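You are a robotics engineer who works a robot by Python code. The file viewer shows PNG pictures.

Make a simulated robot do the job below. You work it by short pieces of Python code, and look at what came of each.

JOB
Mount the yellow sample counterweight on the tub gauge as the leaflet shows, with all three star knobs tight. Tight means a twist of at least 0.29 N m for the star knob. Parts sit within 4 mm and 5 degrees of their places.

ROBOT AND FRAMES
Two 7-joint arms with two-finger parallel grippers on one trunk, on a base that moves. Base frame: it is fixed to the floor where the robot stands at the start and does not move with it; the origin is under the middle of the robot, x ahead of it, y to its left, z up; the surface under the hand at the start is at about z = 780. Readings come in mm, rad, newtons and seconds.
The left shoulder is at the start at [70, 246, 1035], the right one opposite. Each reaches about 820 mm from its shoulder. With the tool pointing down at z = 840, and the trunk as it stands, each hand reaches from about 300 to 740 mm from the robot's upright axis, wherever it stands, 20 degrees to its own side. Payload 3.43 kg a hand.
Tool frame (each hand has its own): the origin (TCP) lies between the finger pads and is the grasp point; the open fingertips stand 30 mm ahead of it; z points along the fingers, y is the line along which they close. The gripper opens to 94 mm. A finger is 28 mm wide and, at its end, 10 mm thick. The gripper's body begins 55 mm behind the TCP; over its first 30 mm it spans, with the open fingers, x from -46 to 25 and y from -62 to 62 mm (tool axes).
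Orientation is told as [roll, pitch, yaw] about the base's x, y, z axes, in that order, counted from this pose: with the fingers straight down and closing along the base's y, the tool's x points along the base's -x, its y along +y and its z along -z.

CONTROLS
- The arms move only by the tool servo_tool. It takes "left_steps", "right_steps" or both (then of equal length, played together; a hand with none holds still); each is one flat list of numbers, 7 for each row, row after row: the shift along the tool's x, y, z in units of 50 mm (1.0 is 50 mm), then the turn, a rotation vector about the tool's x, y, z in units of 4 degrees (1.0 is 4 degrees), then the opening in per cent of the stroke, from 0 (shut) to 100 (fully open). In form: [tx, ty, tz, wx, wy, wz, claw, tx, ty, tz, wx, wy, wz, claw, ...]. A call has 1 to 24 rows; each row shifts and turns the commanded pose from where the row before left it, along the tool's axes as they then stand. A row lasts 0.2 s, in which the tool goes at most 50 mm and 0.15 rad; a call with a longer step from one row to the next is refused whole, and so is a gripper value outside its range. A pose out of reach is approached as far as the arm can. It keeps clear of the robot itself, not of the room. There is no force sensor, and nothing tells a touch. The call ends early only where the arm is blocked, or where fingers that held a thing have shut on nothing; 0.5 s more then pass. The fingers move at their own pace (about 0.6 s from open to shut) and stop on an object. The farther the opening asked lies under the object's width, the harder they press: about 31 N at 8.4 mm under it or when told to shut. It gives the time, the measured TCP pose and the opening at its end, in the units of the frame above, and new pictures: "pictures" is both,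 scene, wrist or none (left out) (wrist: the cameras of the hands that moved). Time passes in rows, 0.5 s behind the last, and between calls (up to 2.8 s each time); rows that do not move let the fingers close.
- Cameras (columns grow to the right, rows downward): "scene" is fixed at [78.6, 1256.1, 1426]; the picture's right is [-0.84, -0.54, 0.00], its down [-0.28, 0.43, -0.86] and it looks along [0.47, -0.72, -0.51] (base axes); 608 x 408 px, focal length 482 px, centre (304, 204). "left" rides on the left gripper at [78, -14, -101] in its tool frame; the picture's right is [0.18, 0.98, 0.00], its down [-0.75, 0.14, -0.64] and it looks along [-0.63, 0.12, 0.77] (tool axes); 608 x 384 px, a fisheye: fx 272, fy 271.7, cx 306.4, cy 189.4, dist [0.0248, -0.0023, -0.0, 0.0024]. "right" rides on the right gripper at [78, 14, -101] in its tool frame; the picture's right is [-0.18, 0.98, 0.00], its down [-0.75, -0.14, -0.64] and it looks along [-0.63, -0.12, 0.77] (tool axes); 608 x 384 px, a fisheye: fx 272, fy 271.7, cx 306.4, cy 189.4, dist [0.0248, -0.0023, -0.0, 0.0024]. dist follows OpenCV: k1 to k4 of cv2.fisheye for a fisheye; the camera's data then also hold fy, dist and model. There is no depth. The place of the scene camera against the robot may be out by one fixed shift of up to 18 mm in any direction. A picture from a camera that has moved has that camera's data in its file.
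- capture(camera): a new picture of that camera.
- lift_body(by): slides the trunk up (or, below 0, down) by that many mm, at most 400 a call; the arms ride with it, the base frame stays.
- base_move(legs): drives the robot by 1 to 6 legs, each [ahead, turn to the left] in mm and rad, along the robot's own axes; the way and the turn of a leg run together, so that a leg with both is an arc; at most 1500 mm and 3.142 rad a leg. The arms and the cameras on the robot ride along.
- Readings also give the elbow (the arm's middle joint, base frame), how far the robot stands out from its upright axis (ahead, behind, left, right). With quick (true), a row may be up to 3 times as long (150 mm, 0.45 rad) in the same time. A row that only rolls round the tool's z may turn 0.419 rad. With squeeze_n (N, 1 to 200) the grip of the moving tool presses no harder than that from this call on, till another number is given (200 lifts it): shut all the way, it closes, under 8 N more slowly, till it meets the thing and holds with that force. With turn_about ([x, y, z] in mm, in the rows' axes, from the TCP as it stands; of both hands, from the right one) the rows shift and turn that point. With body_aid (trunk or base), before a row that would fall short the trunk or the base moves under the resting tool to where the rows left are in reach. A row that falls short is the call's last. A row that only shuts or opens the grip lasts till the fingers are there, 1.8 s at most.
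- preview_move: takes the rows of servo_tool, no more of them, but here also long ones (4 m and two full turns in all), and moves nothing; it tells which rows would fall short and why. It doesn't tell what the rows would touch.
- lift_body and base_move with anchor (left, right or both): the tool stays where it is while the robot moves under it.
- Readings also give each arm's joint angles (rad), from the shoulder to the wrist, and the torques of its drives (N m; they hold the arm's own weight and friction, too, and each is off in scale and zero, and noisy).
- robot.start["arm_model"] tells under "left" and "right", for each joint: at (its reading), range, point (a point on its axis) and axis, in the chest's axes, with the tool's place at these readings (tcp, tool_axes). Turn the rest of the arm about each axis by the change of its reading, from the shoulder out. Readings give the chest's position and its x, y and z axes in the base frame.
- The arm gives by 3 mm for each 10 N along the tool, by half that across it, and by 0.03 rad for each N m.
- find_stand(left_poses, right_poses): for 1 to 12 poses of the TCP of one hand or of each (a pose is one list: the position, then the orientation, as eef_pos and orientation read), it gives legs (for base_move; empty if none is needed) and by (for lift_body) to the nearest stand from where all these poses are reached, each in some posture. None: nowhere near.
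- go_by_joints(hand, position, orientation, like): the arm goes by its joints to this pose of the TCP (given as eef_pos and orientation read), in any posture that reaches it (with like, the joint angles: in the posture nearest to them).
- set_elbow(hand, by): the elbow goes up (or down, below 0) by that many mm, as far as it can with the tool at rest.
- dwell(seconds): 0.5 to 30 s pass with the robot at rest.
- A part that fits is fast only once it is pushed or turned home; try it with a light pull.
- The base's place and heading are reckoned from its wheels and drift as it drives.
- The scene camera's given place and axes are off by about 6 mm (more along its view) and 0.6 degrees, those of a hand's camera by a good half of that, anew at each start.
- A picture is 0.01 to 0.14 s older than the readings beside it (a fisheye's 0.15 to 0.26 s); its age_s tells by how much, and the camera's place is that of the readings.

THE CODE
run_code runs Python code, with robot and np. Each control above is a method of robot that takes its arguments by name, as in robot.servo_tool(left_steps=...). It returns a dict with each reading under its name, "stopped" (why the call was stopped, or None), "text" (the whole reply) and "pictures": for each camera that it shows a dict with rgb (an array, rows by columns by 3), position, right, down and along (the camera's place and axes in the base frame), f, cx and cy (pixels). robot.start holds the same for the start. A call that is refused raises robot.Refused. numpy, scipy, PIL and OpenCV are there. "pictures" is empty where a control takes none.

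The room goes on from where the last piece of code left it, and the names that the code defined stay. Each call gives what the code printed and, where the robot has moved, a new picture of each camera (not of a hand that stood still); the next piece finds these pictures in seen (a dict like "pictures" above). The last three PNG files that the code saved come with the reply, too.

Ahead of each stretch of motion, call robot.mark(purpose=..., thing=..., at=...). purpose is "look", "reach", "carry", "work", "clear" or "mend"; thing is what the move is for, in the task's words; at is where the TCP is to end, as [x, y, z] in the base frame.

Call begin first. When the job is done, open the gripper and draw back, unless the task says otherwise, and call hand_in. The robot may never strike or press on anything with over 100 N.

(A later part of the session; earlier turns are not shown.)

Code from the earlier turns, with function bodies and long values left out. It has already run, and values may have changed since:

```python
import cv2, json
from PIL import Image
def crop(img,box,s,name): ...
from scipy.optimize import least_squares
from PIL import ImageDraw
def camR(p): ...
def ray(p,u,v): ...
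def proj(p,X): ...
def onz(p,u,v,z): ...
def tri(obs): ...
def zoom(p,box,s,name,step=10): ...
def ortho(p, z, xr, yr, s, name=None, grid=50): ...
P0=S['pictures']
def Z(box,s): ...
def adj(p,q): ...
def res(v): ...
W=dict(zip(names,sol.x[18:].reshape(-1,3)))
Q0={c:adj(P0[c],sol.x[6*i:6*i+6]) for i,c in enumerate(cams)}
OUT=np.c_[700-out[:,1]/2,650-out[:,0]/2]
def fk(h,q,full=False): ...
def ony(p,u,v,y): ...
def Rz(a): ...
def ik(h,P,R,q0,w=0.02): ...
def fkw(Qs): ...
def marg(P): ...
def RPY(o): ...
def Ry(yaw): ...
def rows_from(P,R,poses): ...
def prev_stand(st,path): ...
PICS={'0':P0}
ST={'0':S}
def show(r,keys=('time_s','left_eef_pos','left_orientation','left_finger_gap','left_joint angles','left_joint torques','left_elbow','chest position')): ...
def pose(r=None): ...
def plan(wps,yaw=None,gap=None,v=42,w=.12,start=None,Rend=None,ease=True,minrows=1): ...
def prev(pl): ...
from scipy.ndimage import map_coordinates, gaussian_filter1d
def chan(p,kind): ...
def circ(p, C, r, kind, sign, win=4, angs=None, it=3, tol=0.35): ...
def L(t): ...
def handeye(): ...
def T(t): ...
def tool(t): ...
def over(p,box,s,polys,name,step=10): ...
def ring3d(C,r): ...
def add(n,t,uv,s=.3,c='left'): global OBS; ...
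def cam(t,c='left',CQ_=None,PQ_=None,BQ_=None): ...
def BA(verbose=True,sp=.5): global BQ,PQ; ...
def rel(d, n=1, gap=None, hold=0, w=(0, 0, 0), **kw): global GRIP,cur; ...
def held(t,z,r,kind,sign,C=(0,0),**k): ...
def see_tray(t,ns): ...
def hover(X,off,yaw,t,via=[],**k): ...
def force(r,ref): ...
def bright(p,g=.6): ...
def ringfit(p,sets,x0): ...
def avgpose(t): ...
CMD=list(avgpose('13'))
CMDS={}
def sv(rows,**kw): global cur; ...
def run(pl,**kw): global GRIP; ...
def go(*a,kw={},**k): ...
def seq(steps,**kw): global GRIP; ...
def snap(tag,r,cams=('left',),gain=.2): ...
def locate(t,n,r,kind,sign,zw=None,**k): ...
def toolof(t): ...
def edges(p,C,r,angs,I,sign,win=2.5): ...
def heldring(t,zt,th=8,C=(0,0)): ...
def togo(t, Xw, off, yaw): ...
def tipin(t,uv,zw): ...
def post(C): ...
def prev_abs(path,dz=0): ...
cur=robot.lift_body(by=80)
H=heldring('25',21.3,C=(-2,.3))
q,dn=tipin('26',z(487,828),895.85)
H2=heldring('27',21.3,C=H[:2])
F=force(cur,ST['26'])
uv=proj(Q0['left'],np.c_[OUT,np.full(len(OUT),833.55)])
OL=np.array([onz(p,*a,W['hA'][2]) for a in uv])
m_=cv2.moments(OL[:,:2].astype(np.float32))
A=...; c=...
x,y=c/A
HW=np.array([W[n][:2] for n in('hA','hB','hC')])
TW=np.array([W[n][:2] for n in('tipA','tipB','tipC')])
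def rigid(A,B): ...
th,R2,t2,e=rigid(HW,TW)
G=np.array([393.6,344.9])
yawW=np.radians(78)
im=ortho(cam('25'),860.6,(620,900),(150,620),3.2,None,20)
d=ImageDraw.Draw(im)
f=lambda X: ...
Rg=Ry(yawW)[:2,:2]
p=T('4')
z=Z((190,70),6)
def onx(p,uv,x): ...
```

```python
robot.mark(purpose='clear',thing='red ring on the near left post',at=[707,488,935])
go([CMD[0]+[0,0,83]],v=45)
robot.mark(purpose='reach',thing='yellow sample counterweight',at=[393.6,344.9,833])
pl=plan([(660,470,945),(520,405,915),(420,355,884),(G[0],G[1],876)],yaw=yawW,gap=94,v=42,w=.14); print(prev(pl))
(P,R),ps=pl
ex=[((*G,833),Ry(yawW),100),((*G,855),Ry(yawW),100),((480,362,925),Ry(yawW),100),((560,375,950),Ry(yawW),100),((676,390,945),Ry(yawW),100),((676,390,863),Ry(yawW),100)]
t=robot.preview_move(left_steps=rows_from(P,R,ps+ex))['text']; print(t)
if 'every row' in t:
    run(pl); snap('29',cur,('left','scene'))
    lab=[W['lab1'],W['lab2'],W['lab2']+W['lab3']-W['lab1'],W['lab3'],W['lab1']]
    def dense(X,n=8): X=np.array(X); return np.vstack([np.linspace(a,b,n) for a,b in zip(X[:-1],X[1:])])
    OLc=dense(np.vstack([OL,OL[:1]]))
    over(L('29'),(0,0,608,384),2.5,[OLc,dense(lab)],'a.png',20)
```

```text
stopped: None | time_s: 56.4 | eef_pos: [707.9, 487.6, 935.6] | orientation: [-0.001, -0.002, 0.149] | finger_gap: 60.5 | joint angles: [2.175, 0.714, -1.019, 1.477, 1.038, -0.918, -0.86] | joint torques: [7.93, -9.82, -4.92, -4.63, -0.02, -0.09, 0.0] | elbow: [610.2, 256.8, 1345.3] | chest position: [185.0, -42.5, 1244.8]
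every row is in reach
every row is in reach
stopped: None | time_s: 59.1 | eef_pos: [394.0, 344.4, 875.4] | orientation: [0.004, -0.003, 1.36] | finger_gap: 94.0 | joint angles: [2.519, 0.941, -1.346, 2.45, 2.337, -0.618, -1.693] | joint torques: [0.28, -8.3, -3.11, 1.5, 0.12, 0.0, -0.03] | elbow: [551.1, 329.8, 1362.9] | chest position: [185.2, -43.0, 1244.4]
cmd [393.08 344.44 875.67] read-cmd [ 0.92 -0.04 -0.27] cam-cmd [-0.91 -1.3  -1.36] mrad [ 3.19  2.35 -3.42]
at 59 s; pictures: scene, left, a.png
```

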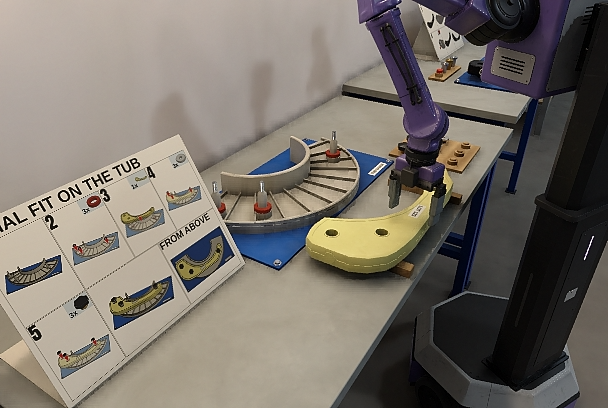

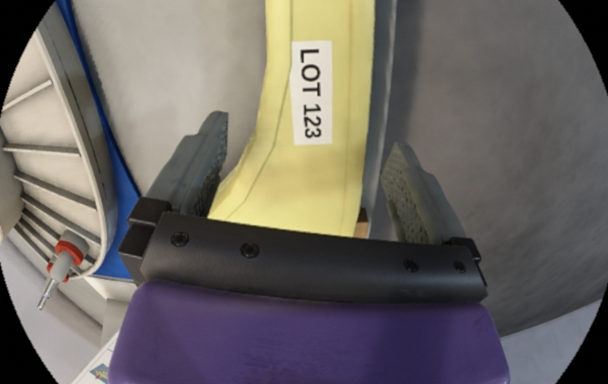

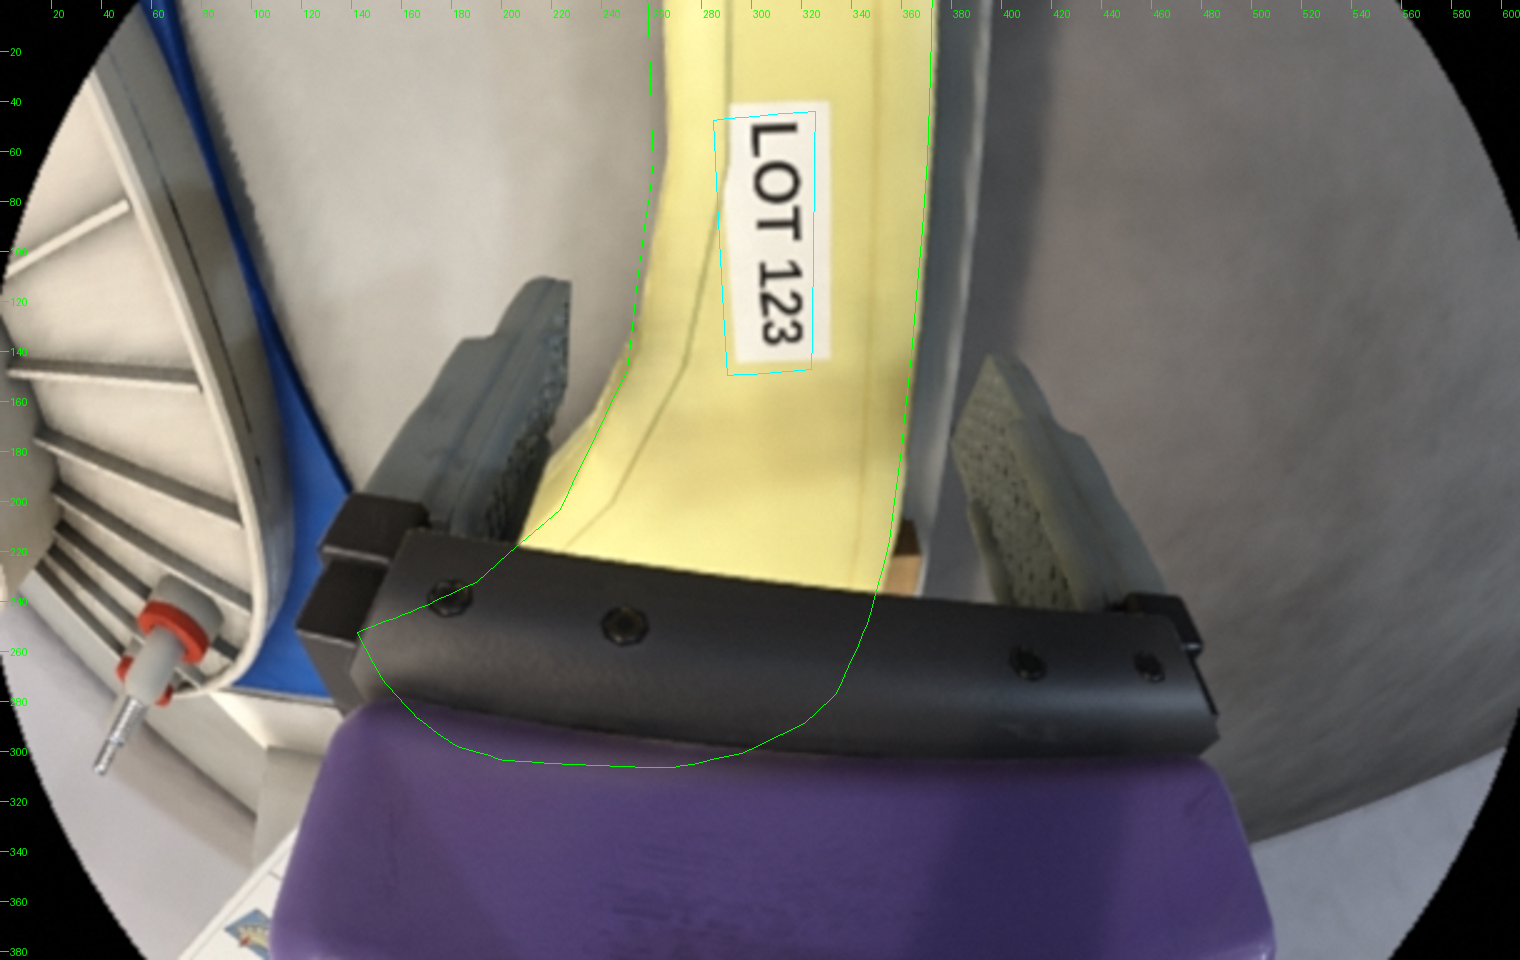

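```python
def label_fit(p,z,c0,ang,sgn=1):
    # rectangle 60 x 21, long axis at ang
    I=chan(p,'blue'); v=np.array([c0[0],c0[1],ang,30,10.5])
    for win in (5,3,2):
        u=np.array([np.cos(v[2]),np.sin(v[2])]); n=np.array([-u[1],u[0]]); E=[]
        rr=np.arange(-win,win,.05)
        for k,(dn,dt,h,ts) in enumerate([(n,u,v[4],np.arange(-25,26,2.)),(-n,u,v[4],np.arange(-25,26,2.)),(u,n,v[3],np.arange(-7,8,1.)),(-u,n,v[3],np.arange(-7,8,1.))]):
            Xs=v[:2]+ts[:,None,None]*dt+(h+rr)[None,:,None]*dn; uv=proj(p,np.concatenate([Xs,np.full(Xs.shape[:2]+(1,),z)],-1))
            Y=chan(p,'yel'); val=map_coordinates(Y,[uv[...,1],uv[...,0]],order=3,mode='nearest')
            j=gaussian_filter1d(val,6,axis=1,order=1).argmax(1); E.append(Xs[np.arange(len(ts)),j])
        def f(v):
            u=np.array([np.cos(v[2]),np.sin(v[2])]); n=np.array([-u[1],u[0]])
            return np.concatenate([(E[0]-v[:2])@n-v[4],-(E[1]-v[:2])@n-v[4],(E[2]-v[:2])@u-v[3],-(E[3]-v[:2])@u-v[3]])
        s=least_squares(f,v,loss='cauchy',f_scale=.3); v=s.x
    return v,np.median(abs(s.fun))
for t in '01': print(t,label_fit(cam(t),838.3,(393.9,317.6),1.59))
v,e=label_fit(L('29'),838.3,(391,314.5),1.59); print(v,np.degrees(v[2]),e)
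P,R=avgpose('29'); zt=P[2]-838.3; g=R.T@(np.r_[v[:2],838.3]-P); print(g)
LT,e=label_fit(T('29'),g[2],g[:2],-.23); print(LT,np.degrees(LT[2]),e)
im=ortho(T('29'),g[2],(-50,70),(-70,70),8,None,10); d=ImageDraw.Draw(im)
for s in (1,-1): d.line([((70-s*47)*8,(70-14)*8),((70-s*47)*8,(70+14)*8)],fill=(255,0,0),width=2)
im.save('a.png')
```

```text
0 (array([393.86, 317.69,   1.59,  30.18,  11.07]), np.float64(0.1051420932272471))
1 (array([393.95, 317.5 ,   1.59,  30.26,  11.13]), np.float64(0.1935931653999754))
[390.96 315.2    1.59  29.77  10.95] 91.01236348159935 0.05130193903648017
[28.47 -4.06 36.46]
[27.47 -4.8  -0.23 29.85 10.99] -13.103537975580162 0.050252744875212585
at 59 s; pictures: a.png
```

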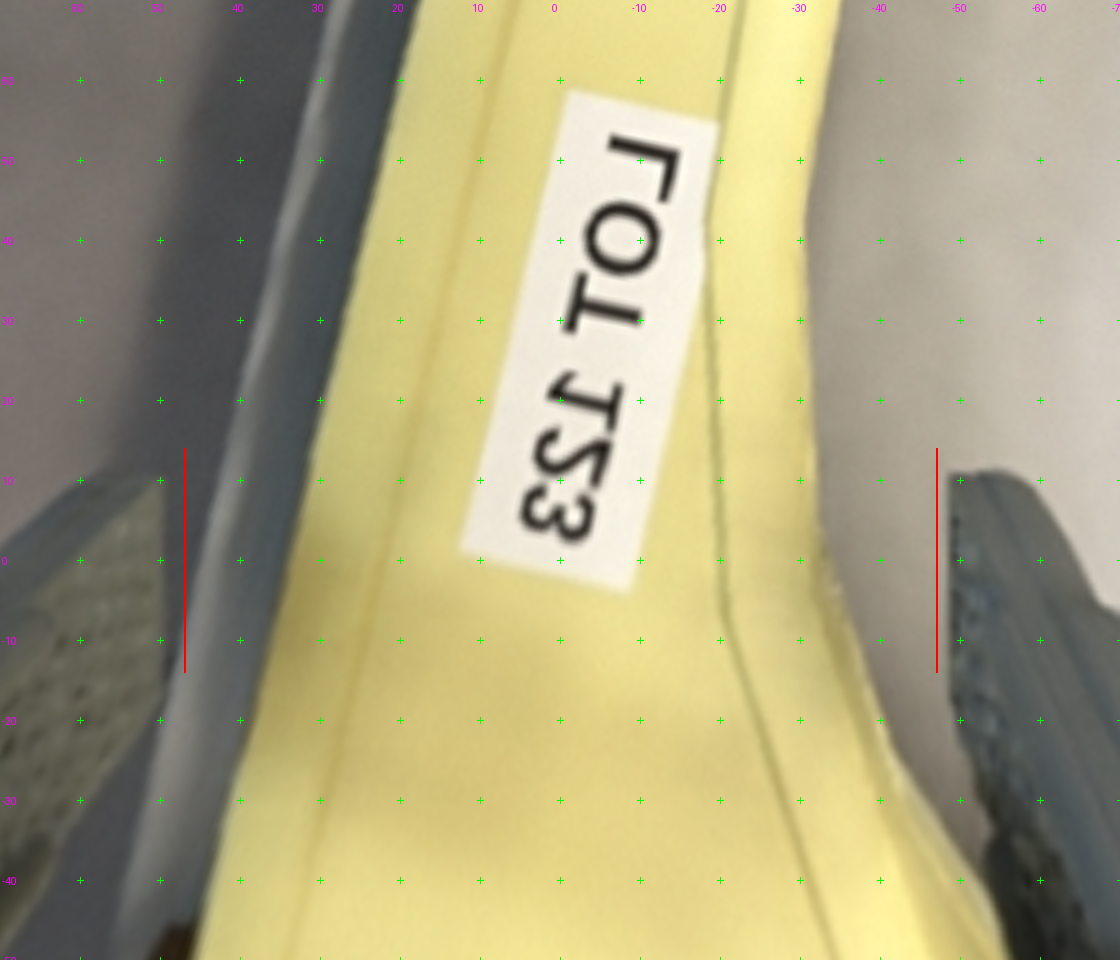

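```python
seq([(-1.5,.7,14),(0,0,16),(0,0,12),(0,0,0,0,0),(0,0,0)])
snap('30',cur,('left','scene'))
P,R=avgpose('30'); zt=P[2]-838.3
LT,e=label_fit(T('30'),zt,(29,-5.5),-.23); print(zt,LT,np.degrees(LT[2]),e)
for t in ('0','29','30'):
    for n in ('hB','hC'):
        c=circ(cam(t,'scene'),W[n],13,'G',-1,win=5,it=4); print(t,n,c['C'],round(c['r'],2))
```

```text
stopped: None | time_s: 60.8 | eef_pos: [391.7, 347.2, 832.7] | orientation: [0.002, -0.002, 1.357] | finger_gap: 78.8 | joint angles: [2.443, 1.098, -1.227, 2.339, 2.478, -0.62, -1.817] | joint torques: [-0.71, -8.01, -4.42, 1.95, 0.31, 0.56, 0.27] | elbow: [547.1, 352.3, 1321.5] | chest position: [185.4, -43.1, 1244.5]
cmd [392.63 345.96 833.5 ] read-cmd [-0.93  1.24 -0.8 ] cam-cmd [-1.62 -1.29 -0.75] mrad [ 1.5  -0.36 -5.89]
-5.574436427562432 [28.2  -6.   -0.23 29.84 10.99] -13.09221113239106 0.049631858953436137
0 hB [423.81 442.5  838.35] 13.15
0 hC [511.79 503.69 838.34] 13.09
29 hB [423.76 442.57 838.35] 13.14
29 hC [511.78 503.76 838.34] 13.1
30 hB [423.59 442.66 838.35] 13.08
30 hC [511.55 503.94 838.34] 13.06
at 61 s; pictures: scene, left
```

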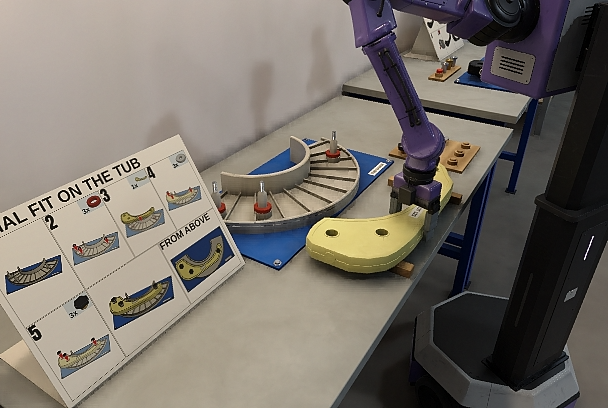

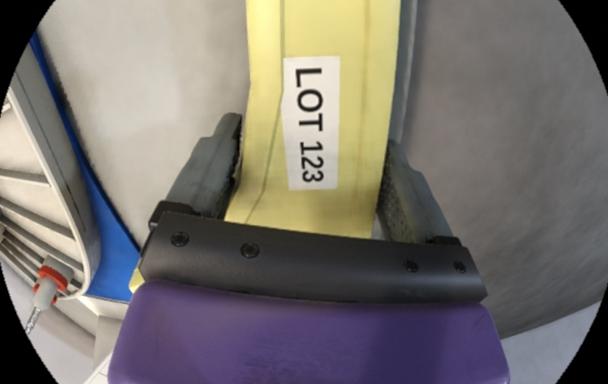

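```python
zoom(bright(PICS['30']['left'],.7),(150,90,470,250),5,'a.png')
zoom(bright(PICS['29']['left'],.55),(140,90,480,260),4.6,'b.png')
im1=zoom(bright(PICS['29']['scene'],.6),(378,150,458,235),9,None); im2=zoom(bright(P0['scene'],.6),(400,25,480,110),9,None)
im=Image.new('RGB',(1440,765)); im.paste(im1,(0,0)); im.paste(im2,(720,0)); im.save('c.png')
p=T('4'); z=Z((190,70),6)
for a,y in [((1036,775),31.9),((1048,757),31.9),((1082,1010),31.9),((352,680),-31.9),((338,652),-31.9),((303,915),-31.9)]:
    print([ony(p,*z(*a),y*k) for k in (1,.95,.9)])
```

```text
[array([-14.48,  31.9 ,   8.85]), array([-11.52,  30.3 ,   5.3 ]), array([-8.55, 28.71,  1.75])]
[array([-11.44,  31.9 ,   7.97]), array([-8.58, 30.3 ,  4.45]), array([-5.71, 28.71,  0.93])]
[array([-15.66,  31.9 , -18.29]), array([-12.66,  30.3 , -20.96]), array([ -9.66,  28.71, -23.63])]
[array([-24.39, -31.9 ,  20.46]), array([-13.09, -30.3 ,   6.96]), array([ -1.79, -28.71,  -6.55])]
[array([-11.68, -31.9 ,   8.74]), array([ -1.79, -30.3 ,  -3.46]), array([  8.1 , -28.71, -15.66])]
[array([-29.31, -31.9 ,  -6.08]), array([-17.47, -30.3 , -16.63]), array([ -5.62, -28.71, -27.19])]
at 61 s; pictures: a.png, b.png, c.png
```

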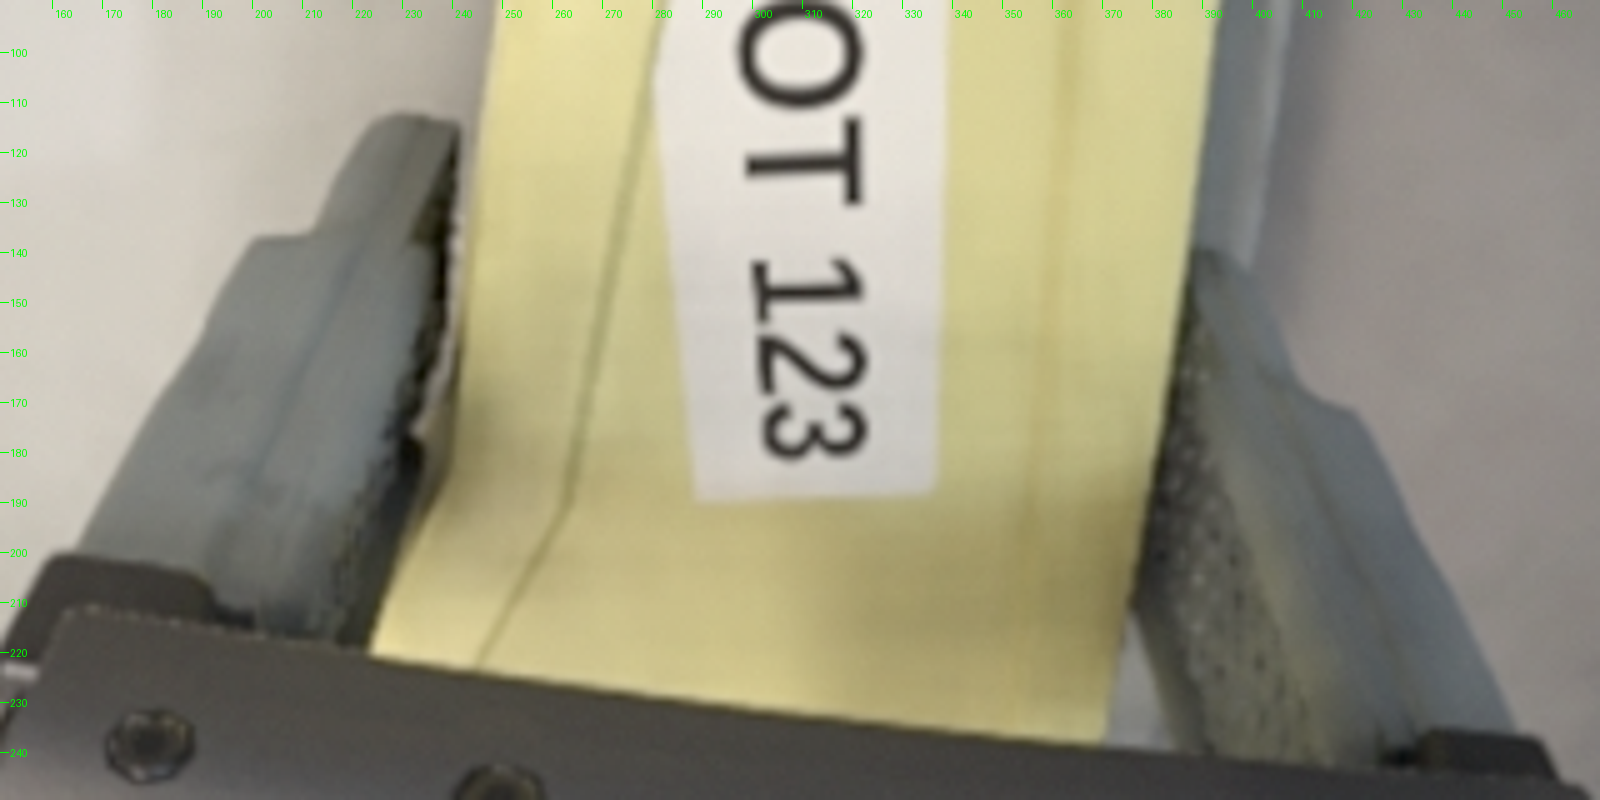

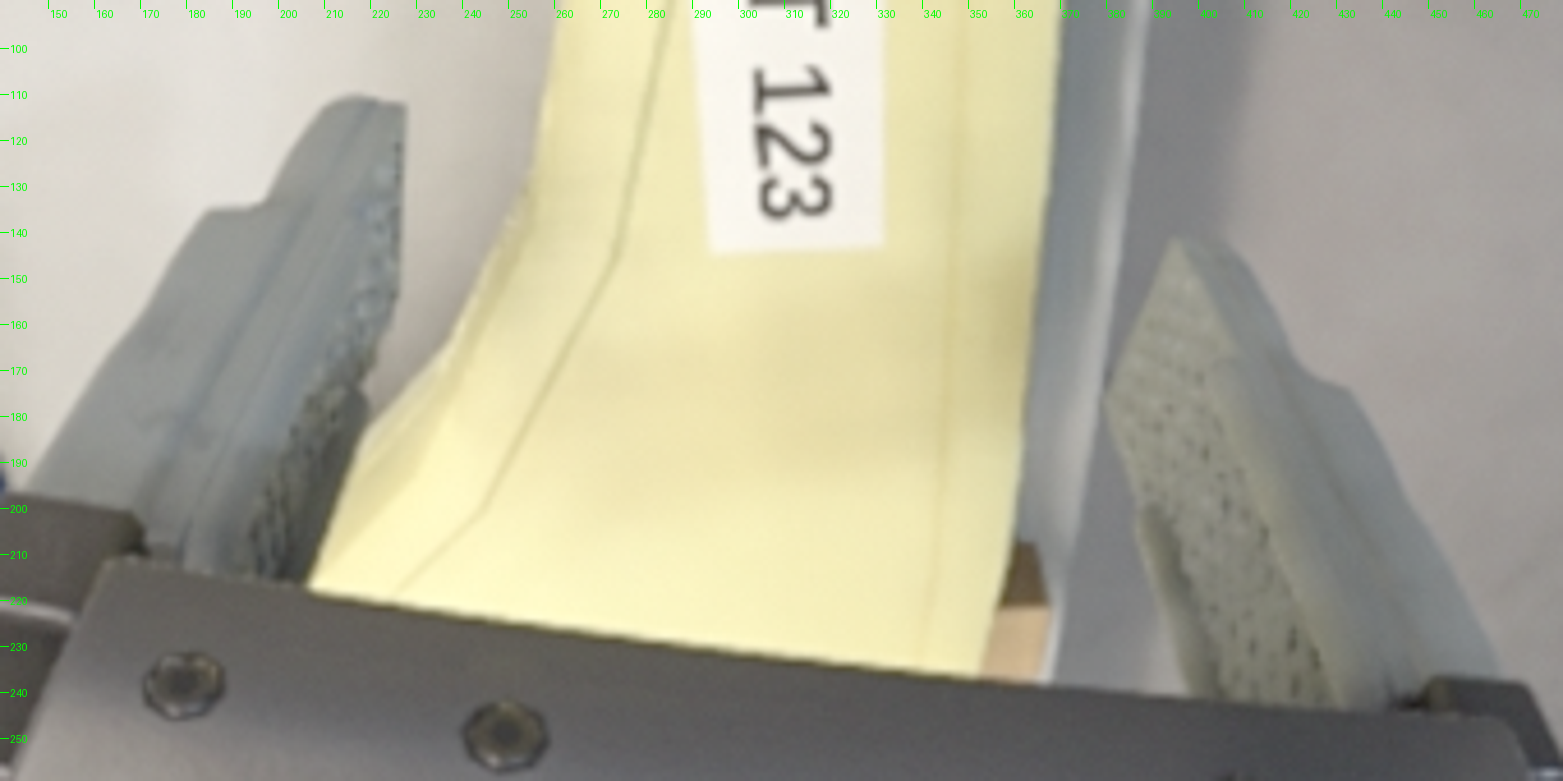

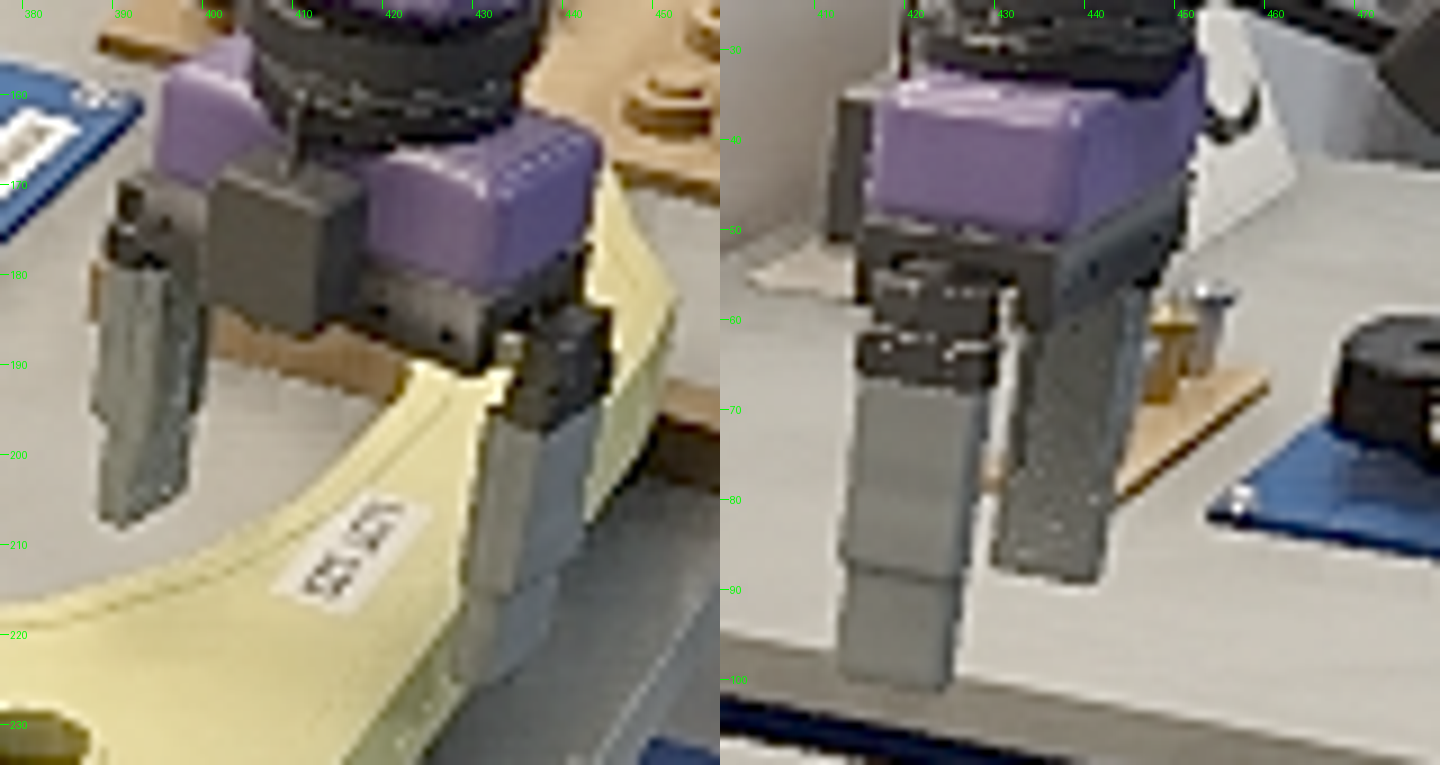

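```python
robot.mark(purpose='carry',thing='yellow sample counterweight onto the three posts',at=[676,391,864])
seq([(0,0,-4),(0,0,-6),(0,0,-6)])
snap('31',cur,('left','scene'))
print(force(cur,ST['30']),force(cur,ST['29']))
LT1,e=label_fit(T('31'),zt,LT[:2],LT[2]); print(LT1,np.degrees(LT1[2]),e)
for n in ('hB','hC'):
    c=circ(cam('31','scene'),W[n]+[0,0,13],13,'G',-1,win=8,it=5); print(n,c['C'],round(c['r'],2))
zoom(PICS['31']['scene'],(290,140,470,290),7,'a.png')
```

```text
stopped: None | time_s: 62.3 | eef_pos: [393.3, 346.9, 841.5] | orientation: [0.001, 0.009, 1.363] | finger_gap: 76.2 | joint angles: [2.489, 1.066, -1.276, 2.363, 2.428, -0.607, -1.782] | joint torques: [-0.03, -14.0, -6.19, 0.98, 0.54, -0.58, 0.22] | elbow: [547.8, 349.2, 1332.0] | chest position: [184.1, -40.8, 1243.3]
cmd [392.4  345.93 849.35] read-cmd [ 0.9   0.97 -7.85] cam-cmd [-1.54 -1.77 -8.54] mrad [-10.29   0.77   1.22]
[ -2.46  -6.16 -24.56   0.15   0.78  -0.18] [  0.37  -7.24 -26.95   0.78   1.04  -0.5 ]
[28.26 -6.75 -0.22 27.42 10.05] -12.497230043240265 0.04905856997915947
hB [432.42 439.17 851.35] 11.52
hC [513.58 509.51 851.34] 10.27
at 62 s; pictures: scene, left, a.png
```

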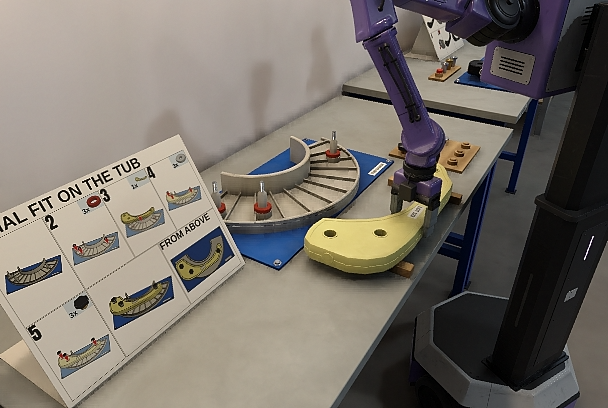

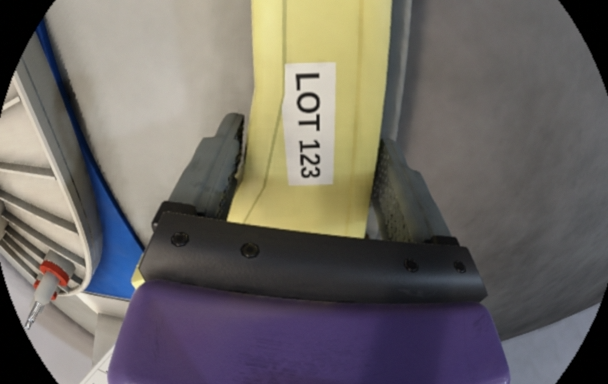

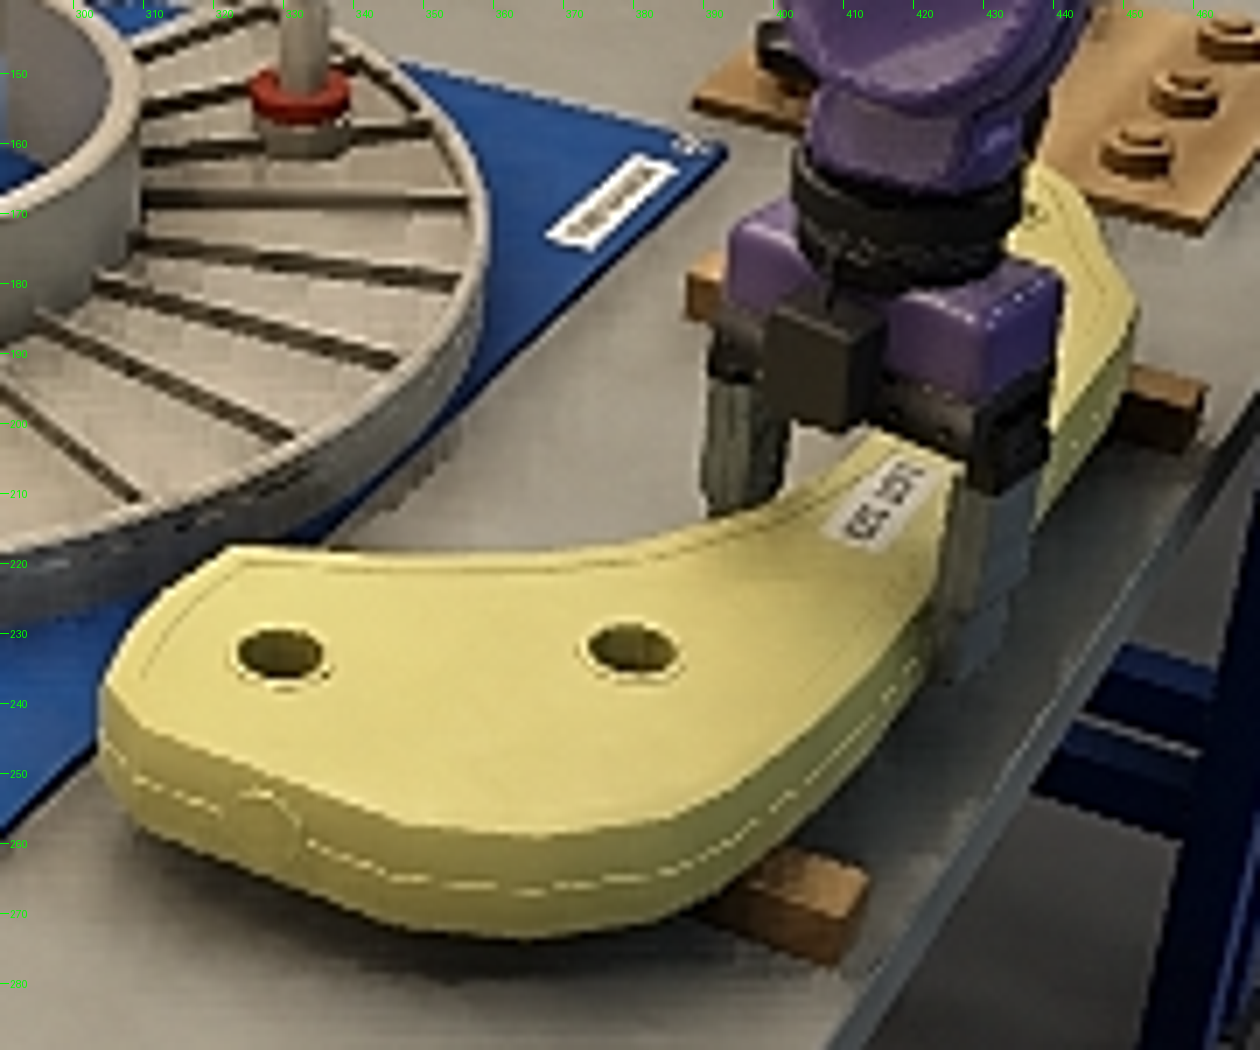

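```python
ims=[]
for t in ('30','31'):
    P,R=avgpose(t); zz=P[2]-838.3
    v,e=label_fit(T(t),zz,LT[:2]+([0,0] if t=='30' else [-4,0]),LT[2]); print(t,zz,v,np.degrees(v[2]),e)
    im=ortho(bright(T(t),.8),zz,(-40,50),(-55,55),7,None,10); d=ImageDraw.Draw(im); g=ST[t]['left_finger_gap']/2
    for s in (1,-1): d.line([((55-s*g)*7,(50-14)*7),((55-s*g)*7,(50+14)*7)],fill=(255,0,0),width=1)
    ims.append(im)
im=Image.new('RGB',(1540,630)); im.paste(ims[0],(0,0)); im.paste(ims[1],(770,0)); im.save('a.png')
zoom(bright(PICS['31']['left'],.7),(150,90,470,250),5,'b.png')
zoom(bright(P0['right'],.6),(120,90,500,260),4,'c.png')
q=cur['left_joint angles']; Tt,RR,pts,axs=fk('left',q,True)
print(np.round(np.hstack([np.cross(axs,(Tt-pts)/1000),axs]),3))
for t in ('29','30','31'): print(ST[t]['left_joint torques'],ST[t]['chest axes'])
```

```text
30 -5.574436427562432 [28.2  -6.01 -0.23 29.84 10.99] -13.096028987781901 0.048467641770300496
31 2.856442589352355 [23.92 -5.79 -0.22 29.84 10.94] -12.5472690378526 0.04957648566632766
[[ 0.4   0.   -0.06  0.   -1.    0.  ]
 [-0.12 -0.35 -0.15 -0.8   0.    0.61]
 [ 0.43 -0.1  -0.11 -0.29 -0.88 -0.38]
 [-0.04 -0.5   0.09 -0.92  0.14  0.38]
 [-0.06  0.08 -0.    0.4   0.3   0.86]
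 [-0.15 -0.07  0.   -0.39  0.78  0.49]
 [-0.   -0.   -0.   -0.    0.01  1.  ]]
[0.28, -8.3, -3.11, 1.5, 0.12, 0.0, -0.03] [[0.894, -0.448, -0.0004], [0.448, 0.894, 0.0], [0.0003, -0.0002, 1.0]]
[-0.71, -8.01, -4.42, 1.95, 0.31, 0.56, 0.27] [[0.8939, -0.4482, -0.0005], [0.4482, 0.8939, -0.0001], [0.0005, -0.0002, 1.0]]
[-0.03, -14.0, -6.19, 0.98, 0.54, -0.58, 0.22] [[0.894, -0.448, -0.0001], [0.448, 0.894, -0.0015], [0.0008, 0.0014, 1.0]]
at 62 s; pictures: a.png, b.png, c.png
```

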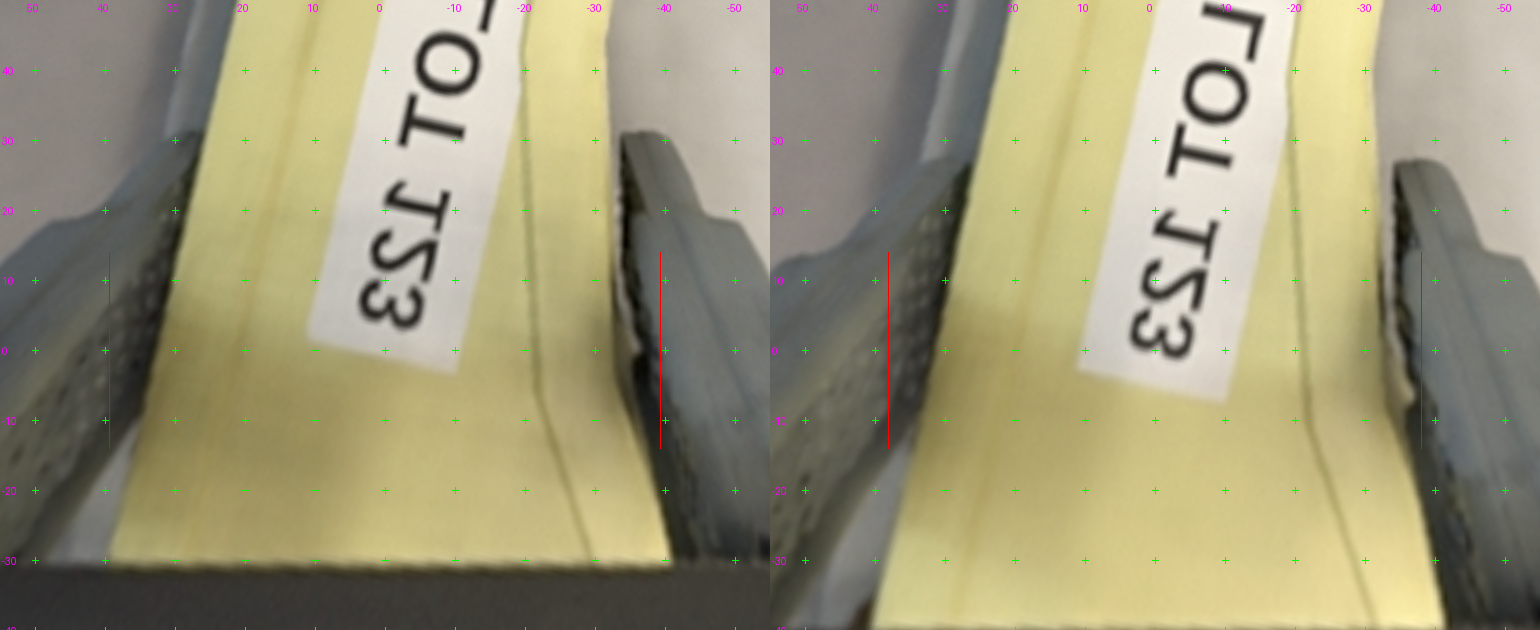

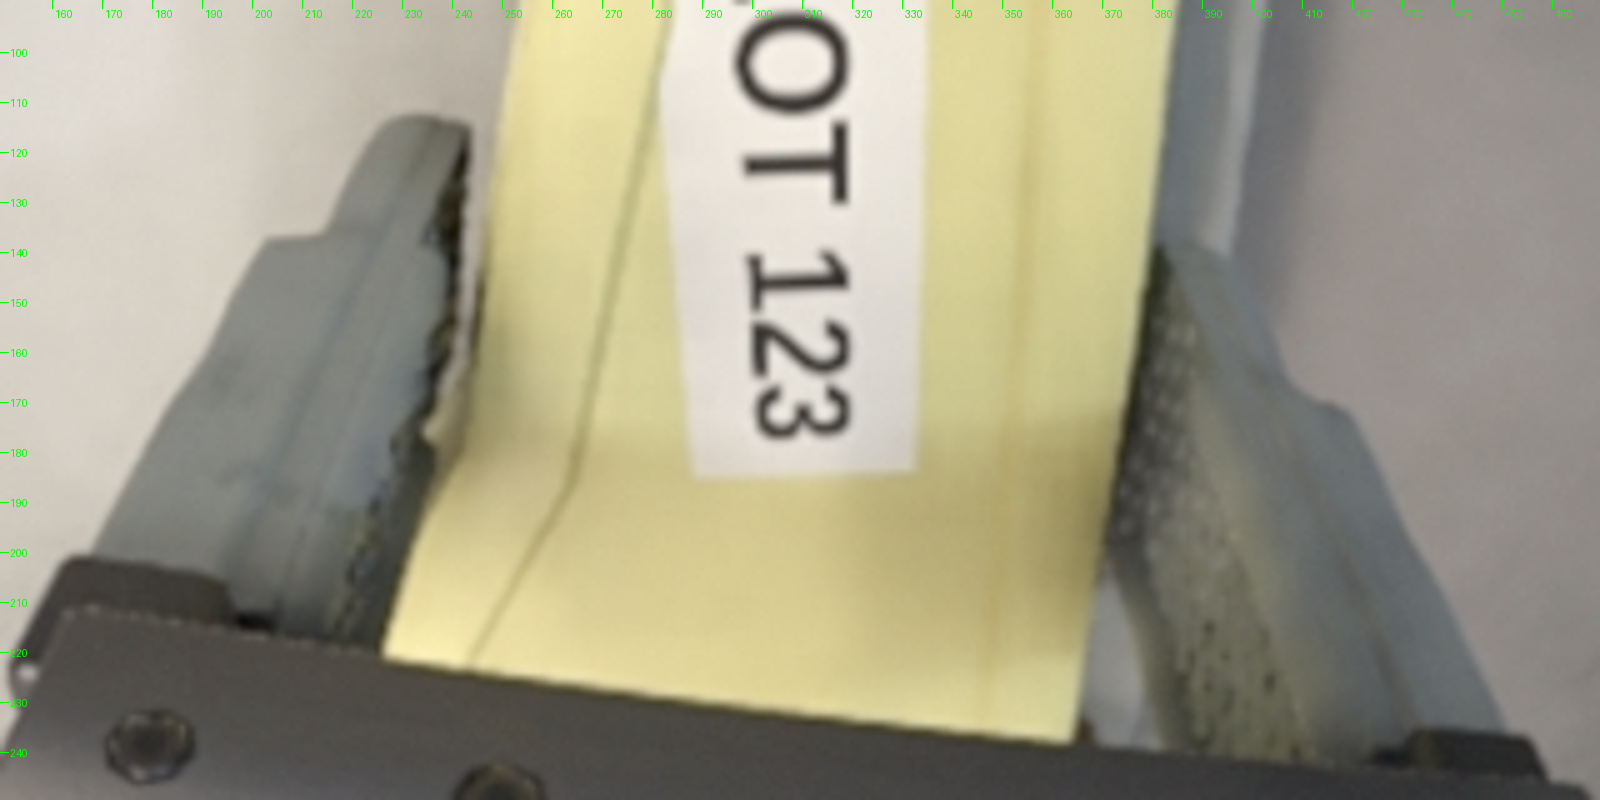

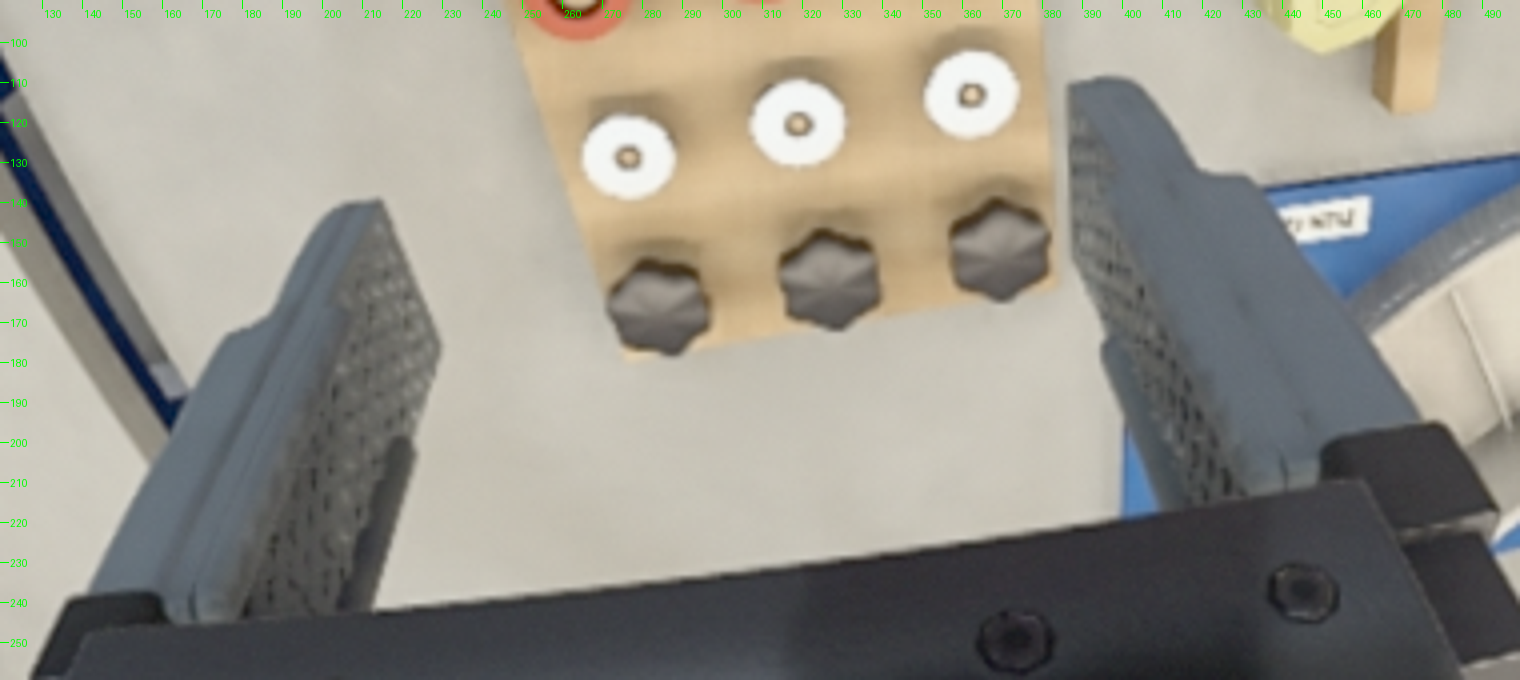

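```python
CMD[0]=np.array([392.4,345.93,849.35]); CMD[1]=CMDS['30'][1]
robot.mark(purpose='mend',thing='yellow sample counterweight, grip anew on the pads',at=[393,350,847.5])
seq([(0,0,3,0,86),(-4.7,-.3,-1.5),(0,0,0)])
snap('32',cur)
seq([(0,0,0,0,0),(0,0,0)])
snap('33',cur,('left','scene'),gain=0)
P,R=avgpose('33'); zt=P[2]-838.3
LT,e=label_fit(T('33'),zt,(28.5,-5.5),-.22); print(zt,LT,np.degrees(LT[2]),e)
zoom(bright(PICS['33']['left'],.7),(150,90,470,250),5,'a.png')
```

```text
stopped: None | time_s: 63.5 | eef_pos: [394.0, 349.8, 848.4] | orientation: [0.0, -0.005, 1.362] | finger_gap: 86.2 | joint angles: [2.492, 1.045, -1.29, 2.367, 2.412, -0.609, -1.761] | joint torques: [1.09, -9.19, -3.36, 1.4, -0.1, 0.11, 0.02] | elbow: [548.2, 346.5, 1334.6] | chest position: [184.2, -43.3, 1244.4]
cmd [393.67 350.47 847.85] read-cmd [ 0.33 -0.67  0.55] cam-cmd [ 0.13 -1.87  0.1 ] mrad [ 3.08 -3.74  0.59]
stopped: None | time_s: 64.6 | eef_pos: [394.3, 350.1, 848.2] | orientation: [0.0, -0.003, 1.36] | finger_gap: 75.5 | joint angles: [2.492, 1.045, -1.29, 2.368, 2.412, -0.611, -1.763] | joint torques: [-0.27, -8.41, -3.47, 2.74, 0.08, 0.51, -0.14] | elbow: [548.2, 346.5, 1334.6] | chest position: [184.9, -42.1, 1245.6]
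cmd [393.71 350.21 847.92] read-cmd [ 0.59 -0.11  0.28] cam-cmd [ 0.34 -1.3  -0.23] mrad [ 1.07 -2.65 -1.03]
9.643747817346707 [27.87 -5.38 -0.22 30.09 11.09] -12.529372511009631 0.05022140596680824
at 65 s; pictures: scene, left, a.png
```

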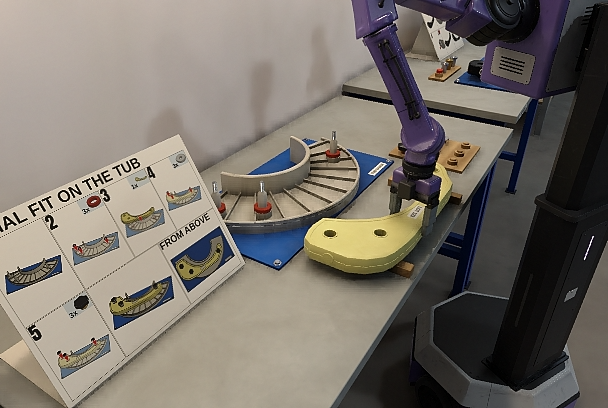

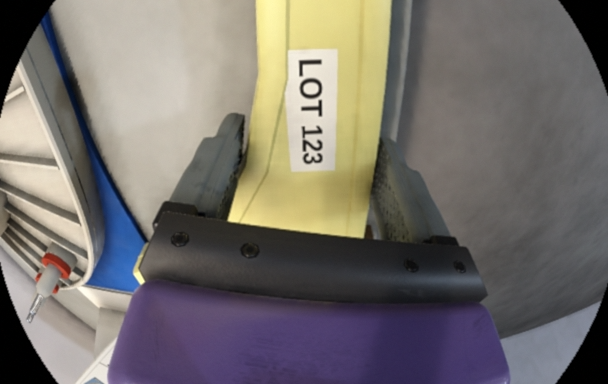

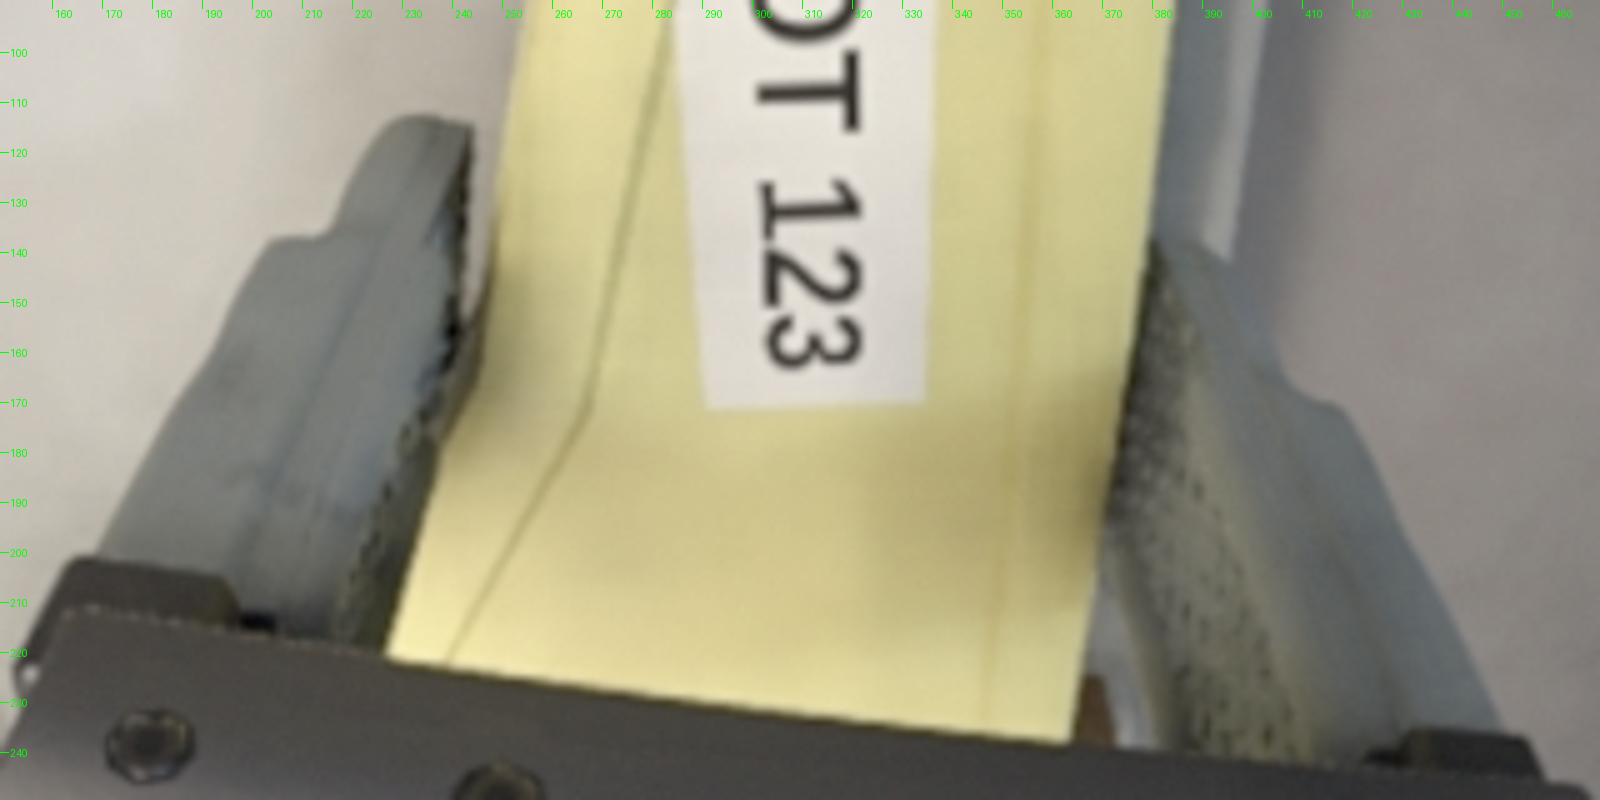

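```python
robot.mark(purpose='carry',thing='yellow sample counterweight onto the three posts',at=[676,391,878])
seq([(0,0,-4),(0,0,-6),(0,0,-6)])
snap('34',cur,('left','scene'),gain=0)
print(force(cur,ST['33']),force(cur,ST['32']))
LT1,e=label_fit(T('34'),zt,LT[:2],LT[2]); print(LT1,np.degrees(LT1[2]),e)
for t in ('33','34'):
  for n in ('hB','hC'):
    c=circ(cam(t,'scene'),W[n]+[2,4,0 if t=='33' else 5],13,'G',-1,win=8,it=5); print(t,n,c['C'],round(c['r'],2),c['uv'])
zoom(PICS['34']['scene'],(290,140,470,290),7,'a.png')
```

```text
stopped: None | time_s: 66.0 | eef_pos: [394.1, 349.2, 857.7] | orientation: [0.005, 0.013, 1.36] | finger_gap: 72.3 | joint angles: [2.508, 1.004, -1.321, 2.395, 2.335, -0.604, -1.702] | joint torques: [-0.42, -14.57, -5.63, 0.62, 0.56, -0.3, -0.04] | elbow: [547.9, 339.5, 1346.7] | chest position: [184.8, -41.6, 1244.4]
cmd [393.73 350.18 863.92] read-cmd [ 0.37 -0.98 -6.22] cam-cmd [-2.64 -2.34 -5.45] mrad [-14.03   5.15  -1.53]
[ -2.18  -7.9  -21.85   0.24   0.23  -0.15] [ -2.72  -1.44 -19.29  -1.6   -1.11   0.29]
[27.35 -6.45 -0.22 27.71 10.16] -12.342397518544205 0.051622480718566344
33 hB [425.87 446.48 838.35] 13.13 [379.67 232.19]
33 hC [513.5  508.1  838.34] 13.15 [329.57 232.93]
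34 hB [423.48 456.76 843.35] 13.14 [378.82 232.86]
34 hC [511.49 516.39 843.34] 13.04 [328.49 233.11]
at 66 s; pictures: scene, left, a.png
```

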